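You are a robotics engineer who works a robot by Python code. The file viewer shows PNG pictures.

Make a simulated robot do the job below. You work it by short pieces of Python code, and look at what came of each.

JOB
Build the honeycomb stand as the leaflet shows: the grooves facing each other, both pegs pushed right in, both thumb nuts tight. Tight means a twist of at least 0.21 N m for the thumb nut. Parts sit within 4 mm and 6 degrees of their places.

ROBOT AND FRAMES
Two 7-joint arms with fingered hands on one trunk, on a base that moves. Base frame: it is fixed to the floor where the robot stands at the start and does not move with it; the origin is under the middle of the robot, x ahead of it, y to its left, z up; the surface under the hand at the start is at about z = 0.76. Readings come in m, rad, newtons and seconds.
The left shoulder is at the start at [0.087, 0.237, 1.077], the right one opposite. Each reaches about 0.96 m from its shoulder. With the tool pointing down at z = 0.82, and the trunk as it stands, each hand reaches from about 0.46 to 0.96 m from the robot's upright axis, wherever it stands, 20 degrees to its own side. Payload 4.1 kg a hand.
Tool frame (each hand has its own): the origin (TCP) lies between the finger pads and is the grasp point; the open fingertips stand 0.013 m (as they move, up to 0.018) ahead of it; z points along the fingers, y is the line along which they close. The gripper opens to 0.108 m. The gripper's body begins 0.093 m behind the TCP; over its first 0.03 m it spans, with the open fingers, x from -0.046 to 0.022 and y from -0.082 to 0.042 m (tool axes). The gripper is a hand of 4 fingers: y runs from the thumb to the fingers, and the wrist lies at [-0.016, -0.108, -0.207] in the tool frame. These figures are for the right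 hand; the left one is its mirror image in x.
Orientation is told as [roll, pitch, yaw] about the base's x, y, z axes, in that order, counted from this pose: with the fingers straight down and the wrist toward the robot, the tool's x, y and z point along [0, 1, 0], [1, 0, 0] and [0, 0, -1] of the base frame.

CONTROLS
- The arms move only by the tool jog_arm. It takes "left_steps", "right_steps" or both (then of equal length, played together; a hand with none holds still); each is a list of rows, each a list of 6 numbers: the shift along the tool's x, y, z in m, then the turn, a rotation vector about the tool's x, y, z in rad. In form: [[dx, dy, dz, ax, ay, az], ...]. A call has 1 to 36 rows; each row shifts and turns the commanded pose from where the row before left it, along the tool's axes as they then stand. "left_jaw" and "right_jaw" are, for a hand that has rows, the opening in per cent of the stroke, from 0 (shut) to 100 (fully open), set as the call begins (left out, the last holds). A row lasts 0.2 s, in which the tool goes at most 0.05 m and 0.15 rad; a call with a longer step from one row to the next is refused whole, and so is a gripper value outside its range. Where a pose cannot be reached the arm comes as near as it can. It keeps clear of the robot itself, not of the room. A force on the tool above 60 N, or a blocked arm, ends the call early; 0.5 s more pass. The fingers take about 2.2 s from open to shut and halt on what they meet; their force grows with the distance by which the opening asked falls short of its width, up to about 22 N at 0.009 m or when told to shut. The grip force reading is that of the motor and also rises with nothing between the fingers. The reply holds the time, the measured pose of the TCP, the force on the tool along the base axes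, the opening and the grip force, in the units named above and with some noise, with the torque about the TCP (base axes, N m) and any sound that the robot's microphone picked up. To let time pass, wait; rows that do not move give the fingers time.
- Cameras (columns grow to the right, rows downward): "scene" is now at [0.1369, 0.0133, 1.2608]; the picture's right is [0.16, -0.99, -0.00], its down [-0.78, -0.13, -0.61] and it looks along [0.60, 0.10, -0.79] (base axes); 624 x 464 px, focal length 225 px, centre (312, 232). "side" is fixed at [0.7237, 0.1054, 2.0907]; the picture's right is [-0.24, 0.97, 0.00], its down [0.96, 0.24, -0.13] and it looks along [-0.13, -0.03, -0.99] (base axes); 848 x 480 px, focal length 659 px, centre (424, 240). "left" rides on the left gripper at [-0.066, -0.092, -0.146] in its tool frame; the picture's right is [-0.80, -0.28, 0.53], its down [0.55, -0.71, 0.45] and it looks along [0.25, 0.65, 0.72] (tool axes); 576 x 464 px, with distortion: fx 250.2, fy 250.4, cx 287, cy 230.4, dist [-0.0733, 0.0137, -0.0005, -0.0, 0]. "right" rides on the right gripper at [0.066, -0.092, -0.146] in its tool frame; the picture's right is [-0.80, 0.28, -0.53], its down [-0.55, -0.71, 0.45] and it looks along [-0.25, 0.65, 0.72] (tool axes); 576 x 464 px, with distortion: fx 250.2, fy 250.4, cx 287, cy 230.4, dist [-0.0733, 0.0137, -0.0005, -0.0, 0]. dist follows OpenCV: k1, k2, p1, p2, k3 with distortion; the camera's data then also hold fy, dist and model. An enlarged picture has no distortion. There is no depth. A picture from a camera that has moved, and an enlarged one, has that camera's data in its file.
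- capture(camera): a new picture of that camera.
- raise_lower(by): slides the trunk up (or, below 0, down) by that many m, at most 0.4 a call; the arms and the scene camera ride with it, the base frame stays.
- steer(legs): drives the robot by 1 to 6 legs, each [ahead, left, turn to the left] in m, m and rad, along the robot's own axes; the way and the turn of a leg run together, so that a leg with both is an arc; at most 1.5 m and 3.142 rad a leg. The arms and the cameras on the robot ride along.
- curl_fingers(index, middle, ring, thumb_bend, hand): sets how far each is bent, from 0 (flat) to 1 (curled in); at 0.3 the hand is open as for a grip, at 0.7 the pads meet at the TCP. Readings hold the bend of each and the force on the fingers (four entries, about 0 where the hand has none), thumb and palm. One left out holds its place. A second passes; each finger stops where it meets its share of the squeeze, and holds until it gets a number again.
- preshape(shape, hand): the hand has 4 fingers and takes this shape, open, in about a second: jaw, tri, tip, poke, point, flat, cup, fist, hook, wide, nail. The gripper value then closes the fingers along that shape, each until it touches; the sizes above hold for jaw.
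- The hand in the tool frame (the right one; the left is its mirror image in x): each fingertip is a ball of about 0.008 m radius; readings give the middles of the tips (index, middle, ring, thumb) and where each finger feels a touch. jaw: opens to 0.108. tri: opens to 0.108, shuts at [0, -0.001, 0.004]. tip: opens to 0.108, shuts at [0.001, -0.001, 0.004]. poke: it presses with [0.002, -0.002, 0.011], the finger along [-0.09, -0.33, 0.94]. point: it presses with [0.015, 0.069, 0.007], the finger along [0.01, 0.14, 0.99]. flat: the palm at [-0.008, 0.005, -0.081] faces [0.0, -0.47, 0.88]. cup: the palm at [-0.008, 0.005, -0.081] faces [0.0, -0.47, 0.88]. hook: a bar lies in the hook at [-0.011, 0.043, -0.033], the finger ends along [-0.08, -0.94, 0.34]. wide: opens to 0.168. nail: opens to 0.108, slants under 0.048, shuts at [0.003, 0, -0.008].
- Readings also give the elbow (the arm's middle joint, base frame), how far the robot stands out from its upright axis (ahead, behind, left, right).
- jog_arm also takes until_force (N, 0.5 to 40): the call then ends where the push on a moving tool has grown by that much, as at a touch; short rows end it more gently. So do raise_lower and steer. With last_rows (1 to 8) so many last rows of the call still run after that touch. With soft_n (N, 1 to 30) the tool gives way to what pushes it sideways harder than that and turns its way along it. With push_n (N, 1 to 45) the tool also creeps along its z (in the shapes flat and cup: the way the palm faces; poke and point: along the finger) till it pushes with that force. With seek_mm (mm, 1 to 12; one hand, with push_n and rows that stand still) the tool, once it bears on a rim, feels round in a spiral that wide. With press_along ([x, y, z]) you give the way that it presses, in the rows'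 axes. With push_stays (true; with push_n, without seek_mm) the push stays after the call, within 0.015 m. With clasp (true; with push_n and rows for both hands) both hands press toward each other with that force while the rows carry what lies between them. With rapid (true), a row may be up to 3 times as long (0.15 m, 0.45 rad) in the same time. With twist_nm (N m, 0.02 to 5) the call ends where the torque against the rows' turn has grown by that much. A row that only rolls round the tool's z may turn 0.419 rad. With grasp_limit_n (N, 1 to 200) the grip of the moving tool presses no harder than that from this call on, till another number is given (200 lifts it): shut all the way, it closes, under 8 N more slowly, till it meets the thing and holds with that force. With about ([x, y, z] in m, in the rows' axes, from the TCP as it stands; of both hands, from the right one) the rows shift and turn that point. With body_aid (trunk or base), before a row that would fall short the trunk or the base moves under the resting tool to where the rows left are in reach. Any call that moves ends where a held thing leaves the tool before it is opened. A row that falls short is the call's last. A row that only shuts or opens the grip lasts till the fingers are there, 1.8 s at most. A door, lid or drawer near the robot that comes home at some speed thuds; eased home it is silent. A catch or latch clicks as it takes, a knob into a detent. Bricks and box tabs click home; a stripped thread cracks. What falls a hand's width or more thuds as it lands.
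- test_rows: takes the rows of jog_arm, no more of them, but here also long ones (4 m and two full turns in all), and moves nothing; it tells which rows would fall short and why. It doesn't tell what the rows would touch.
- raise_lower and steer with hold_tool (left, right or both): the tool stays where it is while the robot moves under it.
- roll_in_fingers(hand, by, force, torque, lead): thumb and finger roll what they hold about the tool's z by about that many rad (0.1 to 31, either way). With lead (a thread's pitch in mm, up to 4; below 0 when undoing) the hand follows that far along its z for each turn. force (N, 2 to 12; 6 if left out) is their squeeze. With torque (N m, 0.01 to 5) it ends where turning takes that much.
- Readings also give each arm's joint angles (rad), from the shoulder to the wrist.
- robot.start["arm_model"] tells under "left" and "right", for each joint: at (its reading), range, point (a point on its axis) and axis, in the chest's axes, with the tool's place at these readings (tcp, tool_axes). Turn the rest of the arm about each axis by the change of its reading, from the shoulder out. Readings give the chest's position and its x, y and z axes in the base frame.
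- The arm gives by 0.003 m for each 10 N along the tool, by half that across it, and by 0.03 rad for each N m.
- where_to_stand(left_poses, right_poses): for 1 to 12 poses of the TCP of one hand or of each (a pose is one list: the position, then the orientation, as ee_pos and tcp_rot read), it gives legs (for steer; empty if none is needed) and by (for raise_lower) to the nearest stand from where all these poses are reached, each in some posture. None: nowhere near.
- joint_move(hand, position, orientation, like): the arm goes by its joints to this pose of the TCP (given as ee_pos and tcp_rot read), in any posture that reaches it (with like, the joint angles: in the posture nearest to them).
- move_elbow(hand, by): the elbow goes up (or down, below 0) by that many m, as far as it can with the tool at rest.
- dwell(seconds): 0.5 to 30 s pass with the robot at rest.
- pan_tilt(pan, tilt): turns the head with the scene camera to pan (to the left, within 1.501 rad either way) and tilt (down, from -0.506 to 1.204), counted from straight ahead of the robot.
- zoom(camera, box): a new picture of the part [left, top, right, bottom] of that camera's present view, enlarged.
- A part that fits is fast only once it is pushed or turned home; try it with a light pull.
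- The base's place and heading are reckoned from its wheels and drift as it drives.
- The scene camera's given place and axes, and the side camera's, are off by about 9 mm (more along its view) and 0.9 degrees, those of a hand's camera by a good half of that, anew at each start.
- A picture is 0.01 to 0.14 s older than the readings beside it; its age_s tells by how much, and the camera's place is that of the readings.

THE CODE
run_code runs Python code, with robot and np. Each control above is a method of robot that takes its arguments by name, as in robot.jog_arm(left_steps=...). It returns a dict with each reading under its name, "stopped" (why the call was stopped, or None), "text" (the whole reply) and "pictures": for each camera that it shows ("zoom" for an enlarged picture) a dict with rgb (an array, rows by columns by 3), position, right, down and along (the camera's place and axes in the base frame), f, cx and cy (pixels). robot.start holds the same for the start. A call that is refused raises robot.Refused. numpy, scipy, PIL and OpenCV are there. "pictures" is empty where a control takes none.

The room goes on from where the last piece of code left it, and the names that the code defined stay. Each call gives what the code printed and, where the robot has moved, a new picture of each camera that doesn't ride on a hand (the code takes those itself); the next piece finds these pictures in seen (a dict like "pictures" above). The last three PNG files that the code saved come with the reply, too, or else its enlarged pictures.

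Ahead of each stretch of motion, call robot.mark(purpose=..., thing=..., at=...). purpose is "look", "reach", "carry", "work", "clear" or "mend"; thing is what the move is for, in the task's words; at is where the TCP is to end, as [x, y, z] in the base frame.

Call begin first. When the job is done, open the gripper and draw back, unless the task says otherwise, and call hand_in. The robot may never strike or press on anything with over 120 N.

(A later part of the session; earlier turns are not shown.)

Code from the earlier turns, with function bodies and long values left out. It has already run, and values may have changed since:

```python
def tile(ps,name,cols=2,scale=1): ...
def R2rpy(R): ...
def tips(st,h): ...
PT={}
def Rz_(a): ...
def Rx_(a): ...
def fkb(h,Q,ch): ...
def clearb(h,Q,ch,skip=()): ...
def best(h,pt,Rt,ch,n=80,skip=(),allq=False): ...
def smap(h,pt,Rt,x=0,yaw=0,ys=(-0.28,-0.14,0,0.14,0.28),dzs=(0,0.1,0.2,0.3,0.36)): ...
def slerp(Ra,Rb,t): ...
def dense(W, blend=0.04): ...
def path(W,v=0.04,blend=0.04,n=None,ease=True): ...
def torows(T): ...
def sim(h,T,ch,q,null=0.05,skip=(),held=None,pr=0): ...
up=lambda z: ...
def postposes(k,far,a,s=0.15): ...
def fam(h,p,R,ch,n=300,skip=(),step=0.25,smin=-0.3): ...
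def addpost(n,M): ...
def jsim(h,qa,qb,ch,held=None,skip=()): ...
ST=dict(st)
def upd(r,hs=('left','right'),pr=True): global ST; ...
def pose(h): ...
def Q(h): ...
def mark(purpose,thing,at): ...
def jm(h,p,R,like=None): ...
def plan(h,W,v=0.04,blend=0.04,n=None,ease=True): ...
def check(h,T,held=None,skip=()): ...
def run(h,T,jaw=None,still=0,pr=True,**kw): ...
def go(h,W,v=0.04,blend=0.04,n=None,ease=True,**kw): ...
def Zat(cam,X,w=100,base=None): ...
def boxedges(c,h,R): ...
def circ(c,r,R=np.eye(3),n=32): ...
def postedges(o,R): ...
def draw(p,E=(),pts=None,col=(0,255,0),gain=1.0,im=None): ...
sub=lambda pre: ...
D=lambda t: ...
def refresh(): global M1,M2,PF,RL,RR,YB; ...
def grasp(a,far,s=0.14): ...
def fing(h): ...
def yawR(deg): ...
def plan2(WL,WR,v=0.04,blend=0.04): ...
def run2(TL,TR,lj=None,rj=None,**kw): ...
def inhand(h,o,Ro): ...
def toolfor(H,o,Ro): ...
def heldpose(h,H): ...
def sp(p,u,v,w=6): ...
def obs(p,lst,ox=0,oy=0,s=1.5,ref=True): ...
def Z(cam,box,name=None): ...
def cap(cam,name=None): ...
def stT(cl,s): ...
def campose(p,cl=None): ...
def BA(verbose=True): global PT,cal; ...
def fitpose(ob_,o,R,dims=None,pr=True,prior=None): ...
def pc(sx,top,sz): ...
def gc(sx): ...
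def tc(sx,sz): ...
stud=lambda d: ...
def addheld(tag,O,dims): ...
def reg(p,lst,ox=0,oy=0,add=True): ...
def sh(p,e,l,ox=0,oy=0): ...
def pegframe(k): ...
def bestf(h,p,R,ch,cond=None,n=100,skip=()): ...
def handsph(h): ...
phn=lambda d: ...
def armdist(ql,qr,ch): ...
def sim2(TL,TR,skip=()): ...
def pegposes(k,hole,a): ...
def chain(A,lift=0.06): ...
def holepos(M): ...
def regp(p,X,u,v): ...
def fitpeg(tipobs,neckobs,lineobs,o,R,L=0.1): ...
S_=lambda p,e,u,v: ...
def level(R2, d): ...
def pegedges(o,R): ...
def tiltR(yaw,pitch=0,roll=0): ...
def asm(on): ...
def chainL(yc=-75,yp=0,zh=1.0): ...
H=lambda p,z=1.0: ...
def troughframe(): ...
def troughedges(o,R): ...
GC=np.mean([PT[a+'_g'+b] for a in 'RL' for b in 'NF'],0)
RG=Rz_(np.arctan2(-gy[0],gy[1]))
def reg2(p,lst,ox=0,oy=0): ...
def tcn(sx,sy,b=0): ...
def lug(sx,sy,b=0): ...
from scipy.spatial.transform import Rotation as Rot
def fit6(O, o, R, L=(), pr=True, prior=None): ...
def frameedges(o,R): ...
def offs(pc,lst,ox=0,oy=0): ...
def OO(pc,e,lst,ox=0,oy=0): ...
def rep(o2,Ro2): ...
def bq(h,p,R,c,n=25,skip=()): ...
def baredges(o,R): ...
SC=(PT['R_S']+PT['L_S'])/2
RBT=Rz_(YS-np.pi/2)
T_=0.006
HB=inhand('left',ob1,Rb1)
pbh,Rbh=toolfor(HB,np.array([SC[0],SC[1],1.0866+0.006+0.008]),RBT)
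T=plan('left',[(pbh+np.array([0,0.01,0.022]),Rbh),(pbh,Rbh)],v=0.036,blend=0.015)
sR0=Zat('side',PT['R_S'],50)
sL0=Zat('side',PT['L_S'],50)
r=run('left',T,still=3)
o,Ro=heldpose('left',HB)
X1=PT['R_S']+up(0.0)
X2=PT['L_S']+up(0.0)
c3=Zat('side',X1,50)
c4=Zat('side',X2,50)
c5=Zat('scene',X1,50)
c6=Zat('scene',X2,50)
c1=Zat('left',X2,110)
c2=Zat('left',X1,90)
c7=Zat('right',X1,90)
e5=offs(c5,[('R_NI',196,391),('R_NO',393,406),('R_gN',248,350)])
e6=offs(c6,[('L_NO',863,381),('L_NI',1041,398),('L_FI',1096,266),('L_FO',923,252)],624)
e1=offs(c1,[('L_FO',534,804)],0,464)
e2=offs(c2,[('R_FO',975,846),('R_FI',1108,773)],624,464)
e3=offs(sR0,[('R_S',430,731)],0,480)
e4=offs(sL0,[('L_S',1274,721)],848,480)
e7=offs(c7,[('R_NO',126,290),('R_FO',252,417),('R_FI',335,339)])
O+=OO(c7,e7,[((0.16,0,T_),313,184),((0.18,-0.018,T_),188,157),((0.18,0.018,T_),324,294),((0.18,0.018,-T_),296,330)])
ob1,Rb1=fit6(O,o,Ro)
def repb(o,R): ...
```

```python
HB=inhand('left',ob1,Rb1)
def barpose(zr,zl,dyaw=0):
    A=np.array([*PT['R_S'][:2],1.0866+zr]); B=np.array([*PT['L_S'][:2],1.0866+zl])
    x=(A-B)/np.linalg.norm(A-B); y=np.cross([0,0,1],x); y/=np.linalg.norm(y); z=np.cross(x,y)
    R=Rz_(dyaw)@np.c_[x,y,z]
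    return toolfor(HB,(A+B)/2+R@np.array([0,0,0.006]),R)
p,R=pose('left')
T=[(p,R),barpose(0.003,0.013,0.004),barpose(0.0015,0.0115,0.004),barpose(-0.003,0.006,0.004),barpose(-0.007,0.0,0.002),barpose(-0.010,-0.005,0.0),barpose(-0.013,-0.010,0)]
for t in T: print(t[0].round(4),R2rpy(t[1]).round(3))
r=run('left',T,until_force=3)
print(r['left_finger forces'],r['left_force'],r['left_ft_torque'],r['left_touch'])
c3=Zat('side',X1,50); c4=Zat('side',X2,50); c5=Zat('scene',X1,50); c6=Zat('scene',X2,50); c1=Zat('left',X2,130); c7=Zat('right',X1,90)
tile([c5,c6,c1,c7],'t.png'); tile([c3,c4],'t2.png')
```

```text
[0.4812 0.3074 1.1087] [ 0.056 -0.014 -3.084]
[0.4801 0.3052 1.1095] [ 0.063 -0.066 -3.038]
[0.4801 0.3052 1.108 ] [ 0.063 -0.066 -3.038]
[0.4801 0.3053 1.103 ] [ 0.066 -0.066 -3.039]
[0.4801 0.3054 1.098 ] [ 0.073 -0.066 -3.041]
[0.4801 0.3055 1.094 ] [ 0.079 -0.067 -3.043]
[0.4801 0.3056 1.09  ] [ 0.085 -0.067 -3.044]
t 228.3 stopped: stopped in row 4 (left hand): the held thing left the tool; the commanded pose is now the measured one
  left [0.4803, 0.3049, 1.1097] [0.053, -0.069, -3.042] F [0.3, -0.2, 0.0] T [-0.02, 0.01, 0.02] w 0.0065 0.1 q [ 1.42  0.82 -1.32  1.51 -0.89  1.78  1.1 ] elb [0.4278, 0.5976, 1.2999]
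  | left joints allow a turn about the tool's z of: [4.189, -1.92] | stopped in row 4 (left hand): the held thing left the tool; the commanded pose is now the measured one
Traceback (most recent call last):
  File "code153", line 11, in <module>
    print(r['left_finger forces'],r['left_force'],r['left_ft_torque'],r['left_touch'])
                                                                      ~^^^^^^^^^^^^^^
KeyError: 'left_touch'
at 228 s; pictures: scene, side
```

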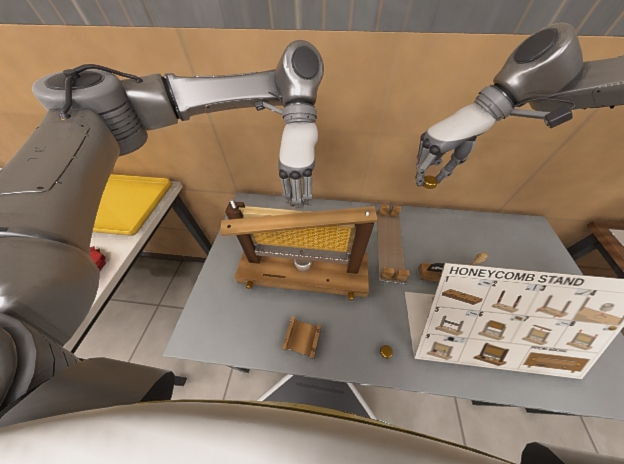

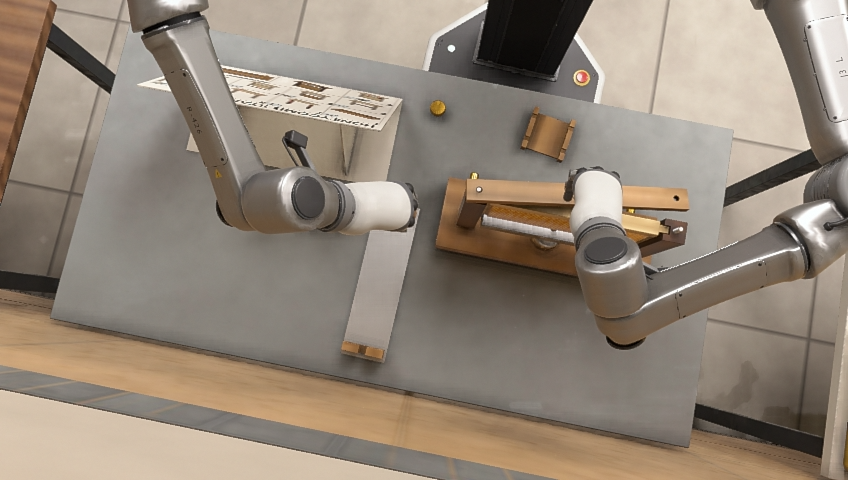

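```python
c3=Z('side',[450,160,720,260]); c5=Z('scene',[205,175,395,300]); c1=cap('left'); c7=Zat('right',X1,150)
tile([c3,c5,c1,c7],'t.png')
d1=Zat('scene',X1+up(-0.015),44); d2=Z('scene',[210,195,270,245]); d3=Zat('side',X1,50); d4=Z('side',[645,180,705,240])
tile([d1,d2],'t2.png'); tile([d3,d4],'t3.png')
```

```text
at 228 s; pictures: t.png, t2.png, t3.png
```

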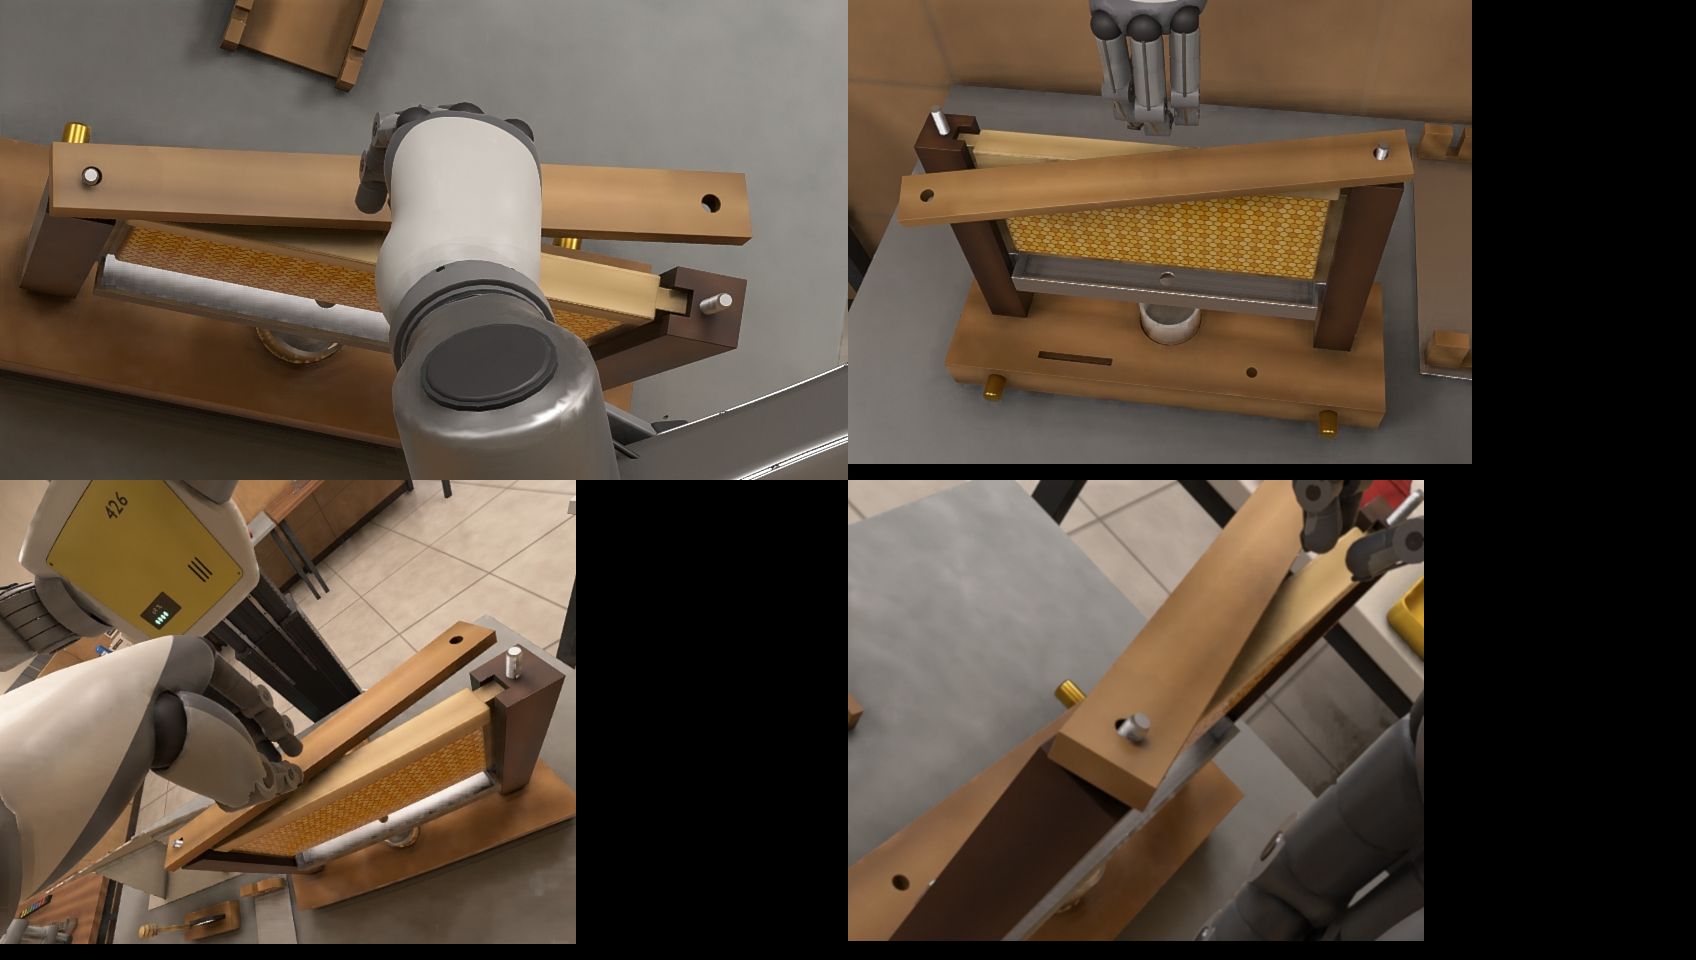

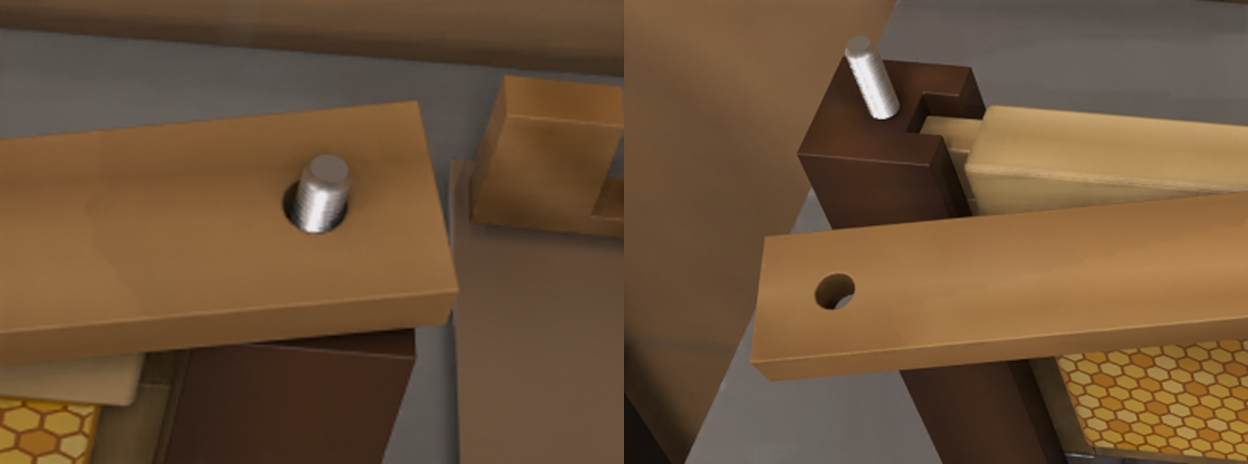

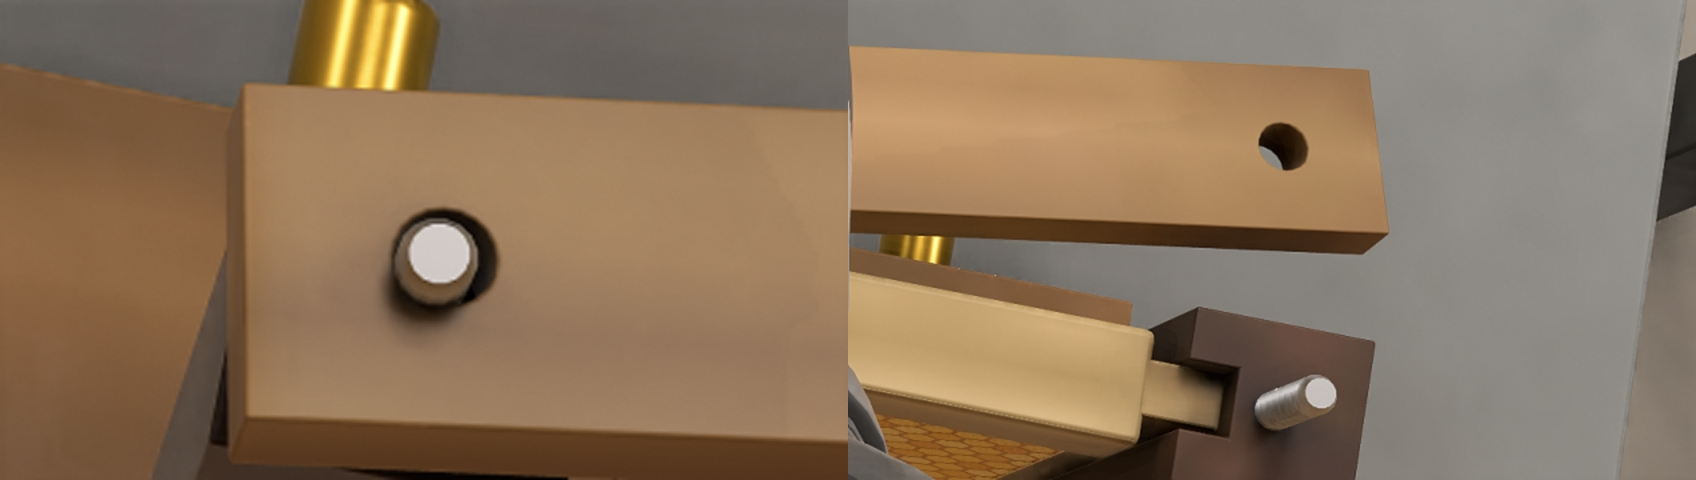

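```python
e1=offs(d1,[('R_NO',415,357),('R_S',329,168)]); e2=offs(d2,[('L_NO',799,154),('L_NI',931,166),('L_FI',970,68),('L_S',858,46)],624)
e3=offs(d3,[('R_S',438,252)]); e4=offs(d4,[('L_S',1320,392)],848)
O=OO(d1,e1,[((0.18,0.018,T_),417,102),((0.18,-0.018,T_),457,290),((0.18,-0.018,-T_),447,323),((0.16,0,T_),315,204)])
O+=OO(d2,e2,[((-0.16,0,T_),834,291),((-0.18,0.018,T_),765,237),((-0.18,-0.018,T_),751,362),((-0.18,-0.018,-T_),770,381)],624)
O+=OO(d3,e3,[((0.18,-0.018,T_),245,85),((0.18,0.018,T_),246,416),((0.18,0.018,-T_),228,460),((0.16,0,T_),445,258)])
O+=OO(d4,e4,[((-0.16,0,T_),1283,146),((-0.18,-0.018,T_),1369,70),((-0.18,0.018,T_),1389,233),((-0.18,0.018,-T_),1364,254)],848)
ob1,Rb1=fit6(O,np.array([0.455,0.303,1.065]),Rz_(-np.pi/2+0.2)); repb(ob1,Rb1)
for s in (0.1,0.05,0,-0.05,-0.08,-0.1,-0.12,-0.14,-0.16):
    c_=ob1+Rb1@np.array([s,0,0]); f_=ob1+Rb1@np.array([s,0.018,-0.006])
    print(s,c_.round(4),'far-bottom edge rel groove line',((RG.T@(f_-GC))*1000).round(1))
print(tips(ST,'left'),ST['left_gripper_width'])
```

```text
offs mm [0.7 0.5] spread [[-0.0, -0.2], [0.0, 0.2]]
offs mm [-0.6 -0.2] spread [[-0.3, 0.1], [-0.4, 0.0], [0.4, 0.0], [0.3, -0.2]]
offs mm [-0.8 -0.2] spread [[0.0, 0.0]]
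offs mm [0.2 0.3] spread [[0.0, 0.0]]
shift mm [ 0.1 -2.  -3.1] rot deg [ -1.76 -11.95   0.6 ] res [-0.2 -0.6  0.1  0.1 -0.6  0.5 -0.5  0.   0.6 -0.3  0.3 -0.8 -0.3 -0.2  0.2  0.1  0.  -0.5  0.2  0.1  0.3  0.4  0.4 -0.1 -0.3 -0.3 -0.3 -0.7 -0.1 -0.1 -0.6
  0. ]
[0.4551 0.301  1.0619] [ 0.1983 -0.0721 -1.3675]
R_S [  1.1   1.  -18.8]
L_S [-52.4  -6.1 -42.3]
0.1 [0.4752 0.2033 1.0691] far-bottom edge rel groove line [  8.1 -96.7   4.1]
0.05 [0.4651 0.2521 1.0655] far-bottom edge rel groove line [ -0.2 -47.6   0.5]
0 [0.4551 0.301  1.0619] far-bottom edge rel groove line [-8.5  1.6 -3.1]
-0.05 [0.445  0.3498 1.0583] far-bottom edge rel groove line [-16.8  50.8  -6.7]
-0.08 [0.4389 0.3791 1.0561] far-bottom edge rel groove line [-21.8  80.3  -8.9]
-0.1 [0.4349 0.3987 1.0547] far-bottom edge rel groove line [-25.1  99.9 -10.3]
-0.12 [0.4309 0.4182 1.0533] far-bottom edge rel groove line [-28.5 119.6 -11.8]
-0.14 [0.4269 0.4377 1.0518] far-bottom edge rel groove line [-31.8 139.3 -13.2]
-0.16 [0.4228 0.4573 1.0504] far-bottom edge rel groove line [-35.1 158.9 -14.7]
[[0.4698 0.3131 1.1065]
 [0.4694 0.2931 1.1068]
 [0.4735 0.2771 1.1108]
 [0.4924 0.3059 1.1059]] 0.0065
at 228 s; pictures: none, as the robot has not moved
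```

```python
Rt=Rb1@np.diag([1,-1,-1]); pg=ob1+Rb1@np.array([-0.03,0.001,0.002])
print(pg,R2rpy(Rt))
T=plan('left',[(pg-Rt[:,2]*0.03,Rt),(pg,Rt)],v=0.014,blend=0.012); print(len(T)); check('left',T,skip=('comb',))
mark('mend','top bar',pg)
r=run('left',T,jaw=50,until_force=2.5)
print(r['left_finger forces'],r['left_force']); tp=tips(ST,'left'); print(((tp-ob1)@Rb1*1000).round(1))
c1=Zat('left',pg,190); c5=Zat('scene',pg,70); c7=Zat('right',pg,80)
tile([c1,c5,c7],'t.png',cols=3)
```

```text
[0.4496 0.3306 1.0619] [ 0.0735  0.1978 -2.9238]
12
sim {'n': 12, 'bad': [], 'clear': (0.107, 'postL', 22, 11), 'margin': 0.22, 'held': (9,)} [ 1.36  0.98 -1.32  1.83 -1.12  1.5   1.27]
test: every row is in reach
t 232.1 stopped: None
  left [0.4494, 0.3313, 1.0608] [0.077, 0.203, -2.92] F [-0.5, 0.2, 1.0] T [0.01, -0.03, 0.0] w 0.0513 0.1 q [ 1.36  0.98 -1.31  1.84 -1.13  1.5   1.28] elb [0.3942, 0.6535, 1.2976]
  | left joints allow a turn about the tool's z of: [3.142, -1.571]
[0.0, 0.0, 0.1, 0.0, 0.3, 0.0] [-0.5, 0.2, 1.0]
[[-39.4 -33.3  -3.1]
 [-20.5 -33.5  -3.4]
 [ -3.7 -34.6   1.2]
 [-28.2  36.5  -2. ]]
at 232 s; pictures: scene, side, t.png
```

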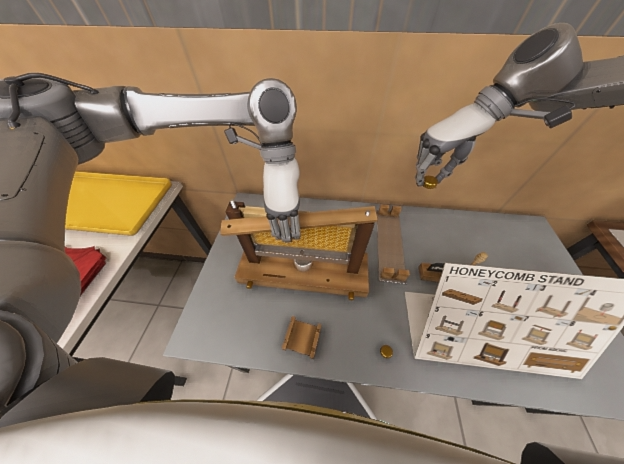

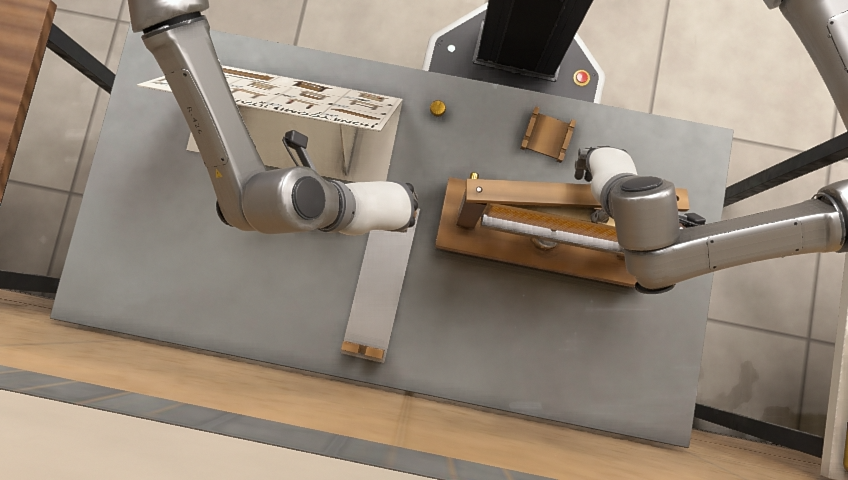

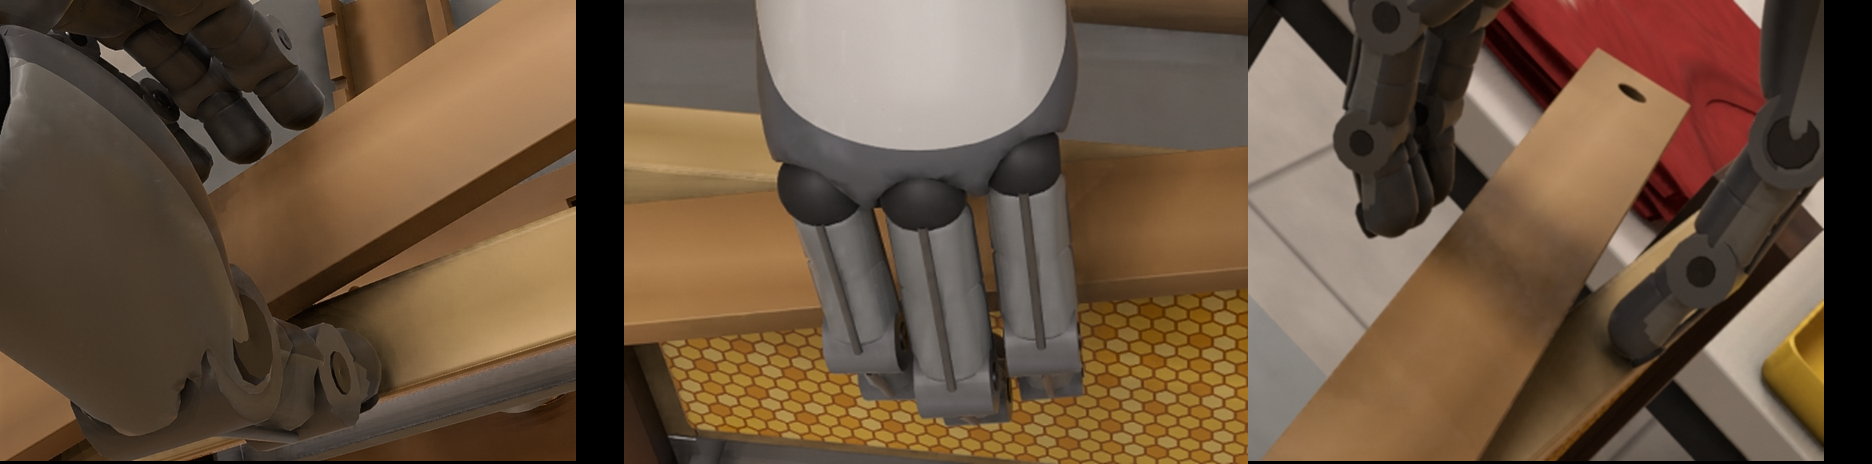

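```python
p,R=pose('left')
r=run('left',[(p,R),(p-R[:,2]*0.0013,R)],jaw=0,still=1,grasp_limit_n=15)
r=run('left',None,still=2)
print(r['left_finger forces'],r['left_force'],r['left_ft_torque'],r.get('left_touch')); tp=tips(ST,'left'); print(((tp-ob1)@Rb1*1000).round(1))
d1=Zat('scene',X1+up(-0.015),44); d2=Z('scene',[210,195,270,245]); d3=Zat('side',X1,50); hl=ob1+Rb1@np.array([-0.165,0,0]); d4=Zat('left',hl,130); d5=Zat('right',hl,50)
E=baredges(ob1,Rb1)
tile([draw(x,E) for x in (d1,d2,d4,d5)],'t.png')
```

```text
t 233.0 stopped: None
  left [0.4497, 0.3305, 1.0637] [0.077, 0.205, -2.92] F [0.4, -0.8, 3.3] T [0.02, -0.13, 0.04] w 0.0329 0.1 q [ 1.36  0.98 -1.31  1.85 -1.13  1.5   1.28] elb [0.3924, 0.6534, 1.2986]
  | left joints allow a turn about the tool's z of: [3.142, -1.571]
t 233.9 stopped: None
  left [0.4498, 0.3306, 1.0637] [0.075, 0.206, -2.922] F [1.1, 0.1, 3.2] T [0.01, -0.12, -0.06] w 0.0301 15.1 q [ 1.36  0.98 -1.31  1.85 -1.13  1.5   1.28] elb [0.3924, 0.6534, 1.2986]
  | left joints allow a turn about the tool's z of: [3.142, -1.571]
[7.0, 3.7, 3.2, 0.1, 17.4, 0.0] [1.1, 0.1, 3.2] [0.01, -0.12, -0.06] [[-0.009, 0.0159, 0.0042], [0.0094, 0.0166, 0.0038], [0.0275, 0.0168, 0.0009], [0.0013, -0.0211, 0.0049]]
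[[-38.8 -20.9  -0.5]
 [-20.8 -20.9   0.4]
 [ -3.3 -22.1   2.6]
 [-28.   26.1   1.2]]
at 234 s; pictures: scene, side, t.png
```

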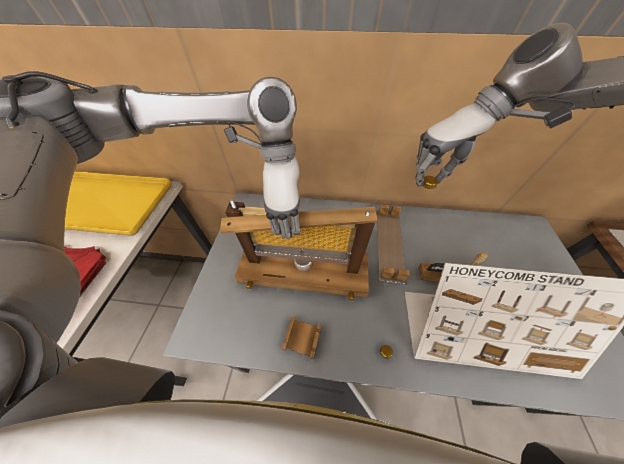

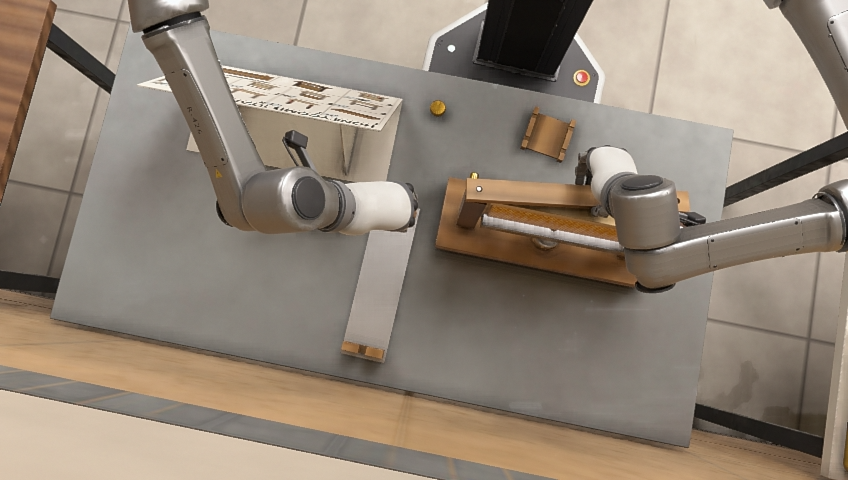

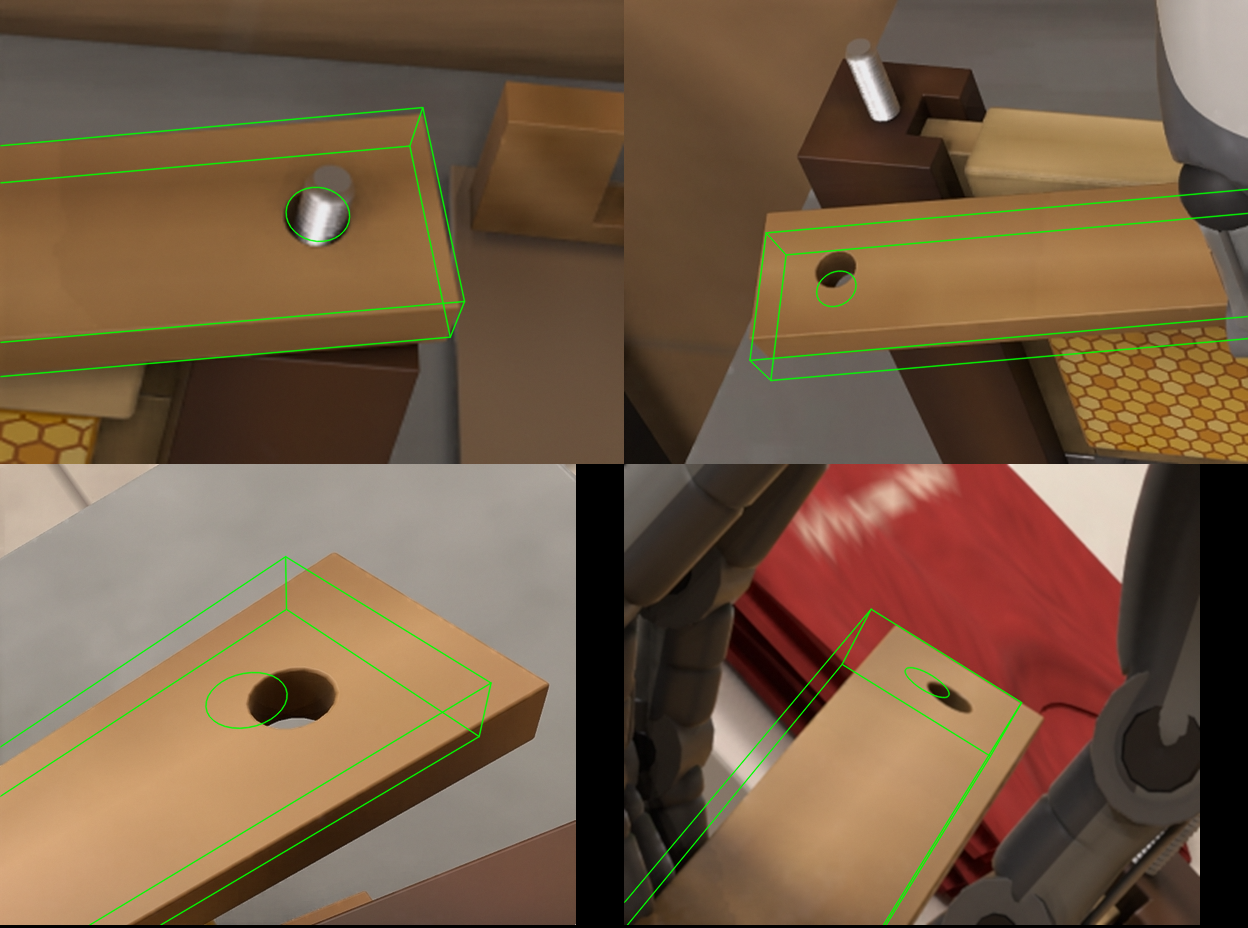

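```python
e1=offs(d1,[('R_NO',418,371),('R_S',332,180)]); e2=offs(d2,[('L_NO',799,156),('L_NI',931,168),('L_FI',971,70),('L_S',858,48)],624)
O=OO(d1,e1,[((0.18,0.018,T_),420,114),((0.18,-0.018,T_),460,306),((0.18,-0.018,-T_),451,338),((0.16,0,T_),315,215)])
O+=OO(d2,e2,[((-0.16,0,T_),835,269),((-0.18,0.018,T_),767,213),((-0.18,-0.018,T_),752,337),((-0.18,-0.018,-T_),770,356)],624)
O+=OO(d4,[0,0],[((-0.16,0,T_),292,698),((-0.18,-0.018,T_),334,553),((-0.18,0.018,T_),549,685),((-0.18,0.018,-T_),535,739)],0,464)
O+=OO(d5,[0,0],[((-0.16,0,T_),949,697),((-0.18,-0.018,T_),894,625),((-0.18,0.018,T_),1043,717)],624,464)
ob2,Rb2=fit6(O,ob1,Rb1); repb(ob2,Rb2)
HB=inhand('left',ob2,Rb2); print(HB)
A0=ob2+Rb2@np.array([0.16,0,0]); print('right hole mid',A0, (A0-PT['R_S'])*1000)
def barpiv(zr,dl,zl,roll):
    # zr: height of the right hole's bottom over the stud tip; dl: left hole's offset in x; zl: its bottom over the tip
    A=np.array([PT['R_S'][0],PT['R_S'][1],1.0866+zr+0.006]); B=np.array([PT['L_S'][0]+dl,PT['L_S'][1],1.0866+zl+0.006])
    x=(A-B)/np.linalg.norm(A-B); y=np.cross([0,0,1],x); y/=np.linalg.norm(y); z=np.cross(x,y)
    R=np.c_[x,y,z]@Rx_(roll)
    return toolfor(HB,A-0.16*x,R)
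eul=Rot.from_matrix(Rb2).as_euler('xyz')
p,R=pose('left')
W=[barpiv(-0.017,-0.047,-0.022,eul[0]*0.7),barpiv(-0.015,-0.040,0.002,eul[0]*0.3),barpiv(-0.014,-0.015,0.007,0),barpiv(-0.014,0,0.005,0)]
print(p,R2rpy(R))
for w in W: print(w[0].round(4),R2rpy(w[1]).round(3))
T=plan('left',W,v=0.007,blend=0.004); print(len(T)); check('left',T,skip=('comb',))
```

```text
offs mm [ 0.5 -0.5] spread [[0.0, -0.2], [-0.0, 0.2]]
offs mm [-0.2 -0.8] spread [[-0.2, 0.1], [-0.3, -0.0], [0.2, 0.1], [0.4, -0.2]]
shift mm [0.3 2.  3.7] rot deg [-0.52 -1.42 -1.77] res [ 0.6 -1.1 -0.2  0.1 -0.9  0.5 -0.4 -0.  -0.8  0.3 -0.7 -0.  -1.7  0.9 -0.7  1.  -0.8  2.3 -0.3  2.4 -0.4  2.3 -0.7  2.8  1.2 -0.6  1.1 -0.1  1.5 -0.3]
[0.4553 0.303  1.0656] [ 0.221  -0.0856 -1.4002]
R_S [ -3.7   2.2 -13. ]
L_S [-46.9  -3.4 -40.8]
(array([0.0282, 0.0002, 0.0002]), array([[ 0.9994,  0.03  , -0.0192],
       [ 0.0303, -0.9995,  0.0114],
       [-0.0188, -0.012 , -0.9998]]))
right hole mid [0.4824 0.1459 1.0792] [-5.0362  2.4323 -7.1654]
[0.4498 0.3306 1.0637] [ 0.075  0.206 -2.922]
[0.4532 0.3285 1.0733] [ 0.001  0.143 -2.93 ]
[0.4572 0.3289 1.0881] [-0.07   0.056 -2.956]
[0.4716 0.3305 1.0916] [-0.085 -0.009 -3.03 ]
[0.4804 0.3312 1.0905] [-0.078 -0.01  -3.077]
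20
sim {'n': 20, 'bad': [], 'clear': (0.108, 'postL', 22, 0), 'margin': 0.18, 'held': (9,)} [ 1.44  0.82 -1.38  1.52 -0.99  1.83  1.11]
test: every row is in reach
at 234 s; pictures: scene, side
```

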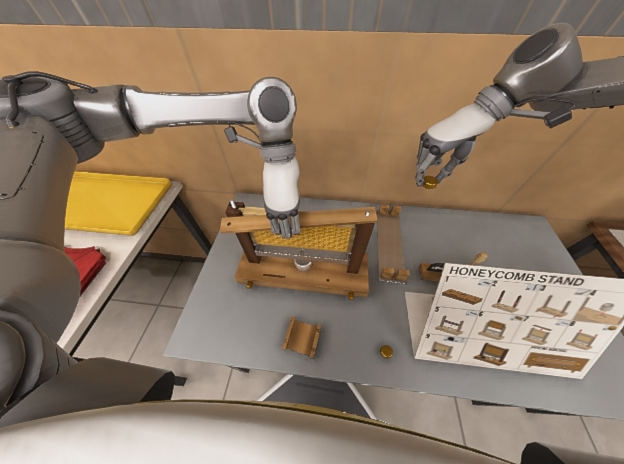

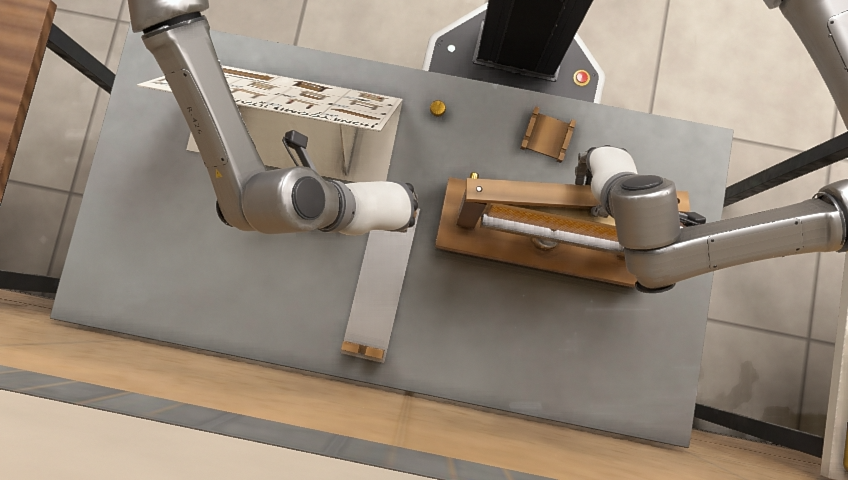

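```python
d3=Zat('side',X1,50); d4=Zat('left',(hl+PT['L_S'])/2,170); d6=Zat('right',X1+up(-0.015),80); d7=Z('side',[660,175,705,215])
tile([d3,d7],'t.png'); tile([d4,d6],'t2.png')
```

```text
at 234 s; pictures: t.png, t2.png
```

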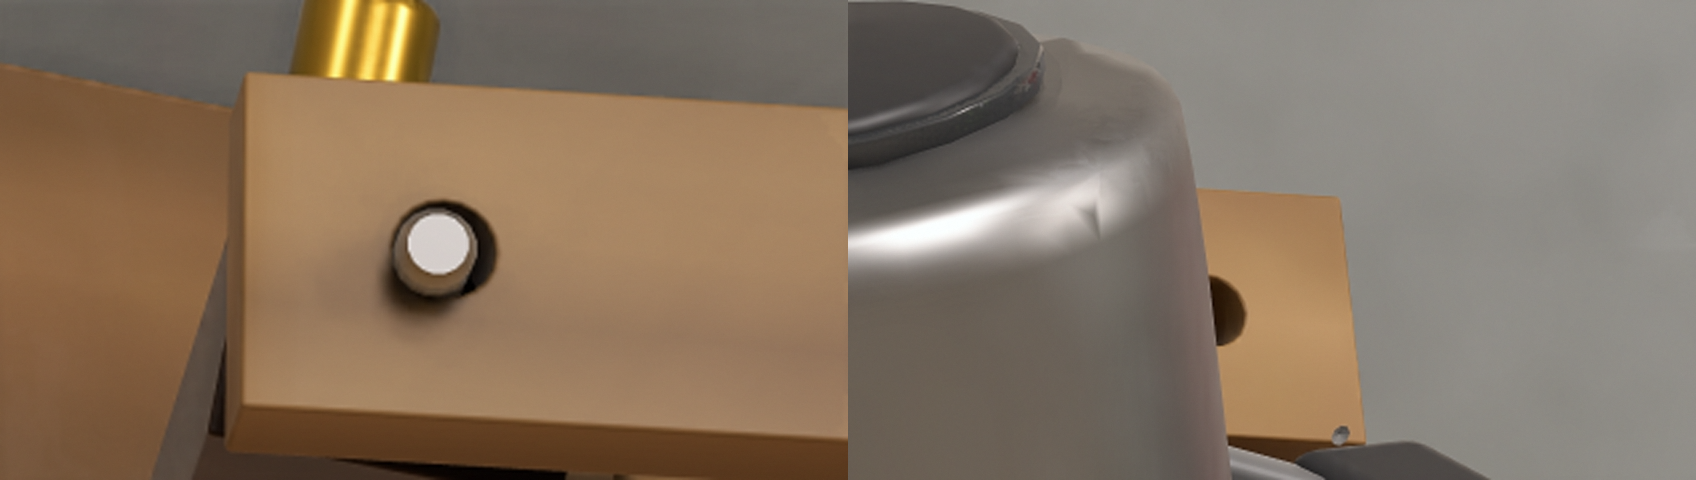

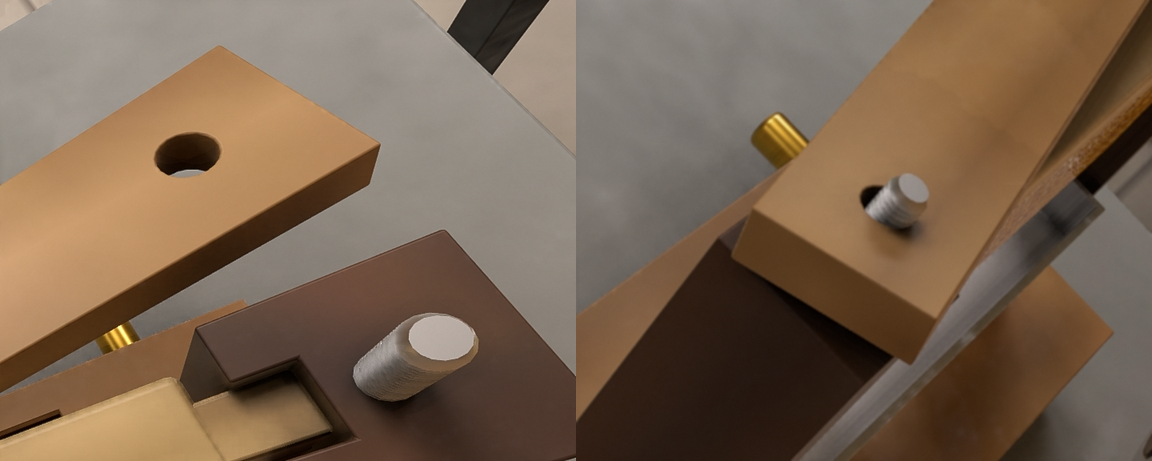

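```python
e4=offs(d4,[('L_NO',444,229),('L_NI',197,327),('L_gN',299,355),('L_S',442,337)]); e6=offs(d6,[('R_S',912,188)],576); e3=offs(d3,[('R_S',438,243)])
O=OO(d1,e1,[((0.18,0.018,T_),420,114),((0.18,-0.018,T_),460,306),((0.18,-0.018,-T_),451,338),((0.16,0,T_),315,215)])
O+=OO(d2,e2,[((-0.16,0,T_),835,269),((-0.18,0.018,T_),767,213),((-0.18,-0.018,T_),752,337),((-0.18,-0.018,-T_),770,356)],624)
O+=OO(d3,e3,[((0.18,-0.018,T_),245,73),((0.18,0.018,T_),245,404),((0.18,0.018,-T_),227,448),((0.16,0,T_),445,250)])
O+=OO(d7,[0,0],[((-0.18,-0.018,T_),1340,196),((-0.18,0.018,T_),1365,442)],848)
O+=OO(d4,e4,[((-0.16,0,T_),187,155),((-0.18,-0.018,T_),219,45),((-0.18,0.018,T_),381,146),((-0.18,0.018,-T_),370,184)])
O+=OO(d6,e6,[((0.18,-0.018,T_),753,209),((0.18,0.018,T_),937,319),((0.18,0.018,-T_),910,364),((0.18,-0.018,-T_),732,257)],576)
ob2,Rb2=fit6(O,ob1,Rb1); repb(ob2,Rb2)
HB=inhand('left',ob2,Rb2); print(HB)
A0=ob2+Rb2@np.array([0.16,0,0]); print('right hole mid',(A0-PT['R_S'])*1000)
eul=Rot.from_matrix(Rb2).as_euler('xyz')
W=[barpiv(-0.018,-0.045,-0.022,eul[0]*0.7),barpiv(-0.016,-0.038,0.002,eul[0]*0.3),barpiv(-0.015,-0.015,0.006,0),barpiv(-0.015,0,0.005,0)]
print(p,R2rpy(R))
for w in W: print(w[0].round(4),R2rpy(w[1]).round(3))
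```

```text
offs mm [-2.2  2.9] spread [[0.1, -0.1], [0.4, -0.4], [0.2, -0.1], [-0.8, 0.6]]
offs mm [-0.3 -0.8] spread [[0.0, 0.0]]
offs mm [-0.8  0.7] spread [[0.0, 0.0]]
shift mm [2.9 0.5 1.1] rot deg [ 0.46 -0.12 -0.96] res [ 0.4 -0.5  0.  -0.  -0.9  0.5  0.1  0.2  0.8 -0.2  0.6 -0.4 -0.3  0.3  0.4  0.7  0.1 -0.3 -0.2  0.3 -0.1  0.5  0.2 -0.1 -0.4  0.8 -0.1  1.2  0.  -0.7  0.2
 -1.1 -0.1 -0.7 -0.  -0.3 -0.2 -0.7  0.3 -0.1  0.3  0.6 -0.4 -0. ]
[0.4579 0.3015 1.063 ] [ 0.2019 -0.0646 -1.3844]
R_S [  1.3   0.9 -18.9]
L_S [-46.9  -5.  -40. ]
(array([ 0.0301, -0.0014,  0.0032]), array([[ 0.9998,  0.0192,  0.005 ],
       [ 0.0193, -0.9998, -0.0058],
       [ 0.0049,  0.0059, -1.    ]]))
right hole mid [  0.0536   1.0858 -13.028 ]
[0.4498 0.3306 1.0637] [ 0.075  0.206 -2.922]
[0.4523 0.3303 1.075 ] [ 0.02   0.147 -2.947]
[0.4566 0.3305 1.0901] [-0.05   0.067 -2.974]
[0.4701 0.3321 1.0931] [-0.06   0.007 -3.042]
[0.479  0.3328 1.0925] [-0.057  0.007 -3.089]
at 234 s; pictures: none, as the robot has not moved
```

```python
T=plan('left',W,v=0.008,blend=0.004); print(len(T))
mark('mend','top bar',W[-1][0])
r=run('left',T,until_force=7,still=2)
print(r['left_finger forces'],r['left_force'],r['left_ft_torque'],r.get('left_touch'))
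c3=Zat('side',X1,50); c4=Zat('side',X2,50); c5=Zat('scene',X1,50); c6=Zat('scene',X2,50); c1=Zat('left',X2+up(0.005),170); c7=Zat('right',X1,90)
tile([c5,c6,c1,c7],'t.png'); tile([c3,c4],'t2.png')
```

```text
17
t 238.0 stopped: None
  left [0.4799, 0.3338, 1.0916] [-0.059, 0.001, -3.088] F [-0.6, -0.3, -1.7] T [0.03, 0.0, -0.07] w 0.0294 15.3 q [ 1.44  0.84 -1.36  1.55 -0.99  1.82  1.11] elb [0.425, 0.601, 1.3014]
  | left joints allow a turn about the tool's z of: [4.189, -1.92]
[7.9, 4.0, 2.6, 0.1, 14.3, 0.0] [-0.6, -0.3, -1.7] [0.03, 0.0, -0.07] [[-0.0097, 0.0173, 0.0038], [0.0099, 0.0165, 0.0038], [0.0272, 0.0174, -0.0006], [0.0023, -0.019, 0.0026]]
at 238 s; pictures: scene, side, t.png, t2.png
```

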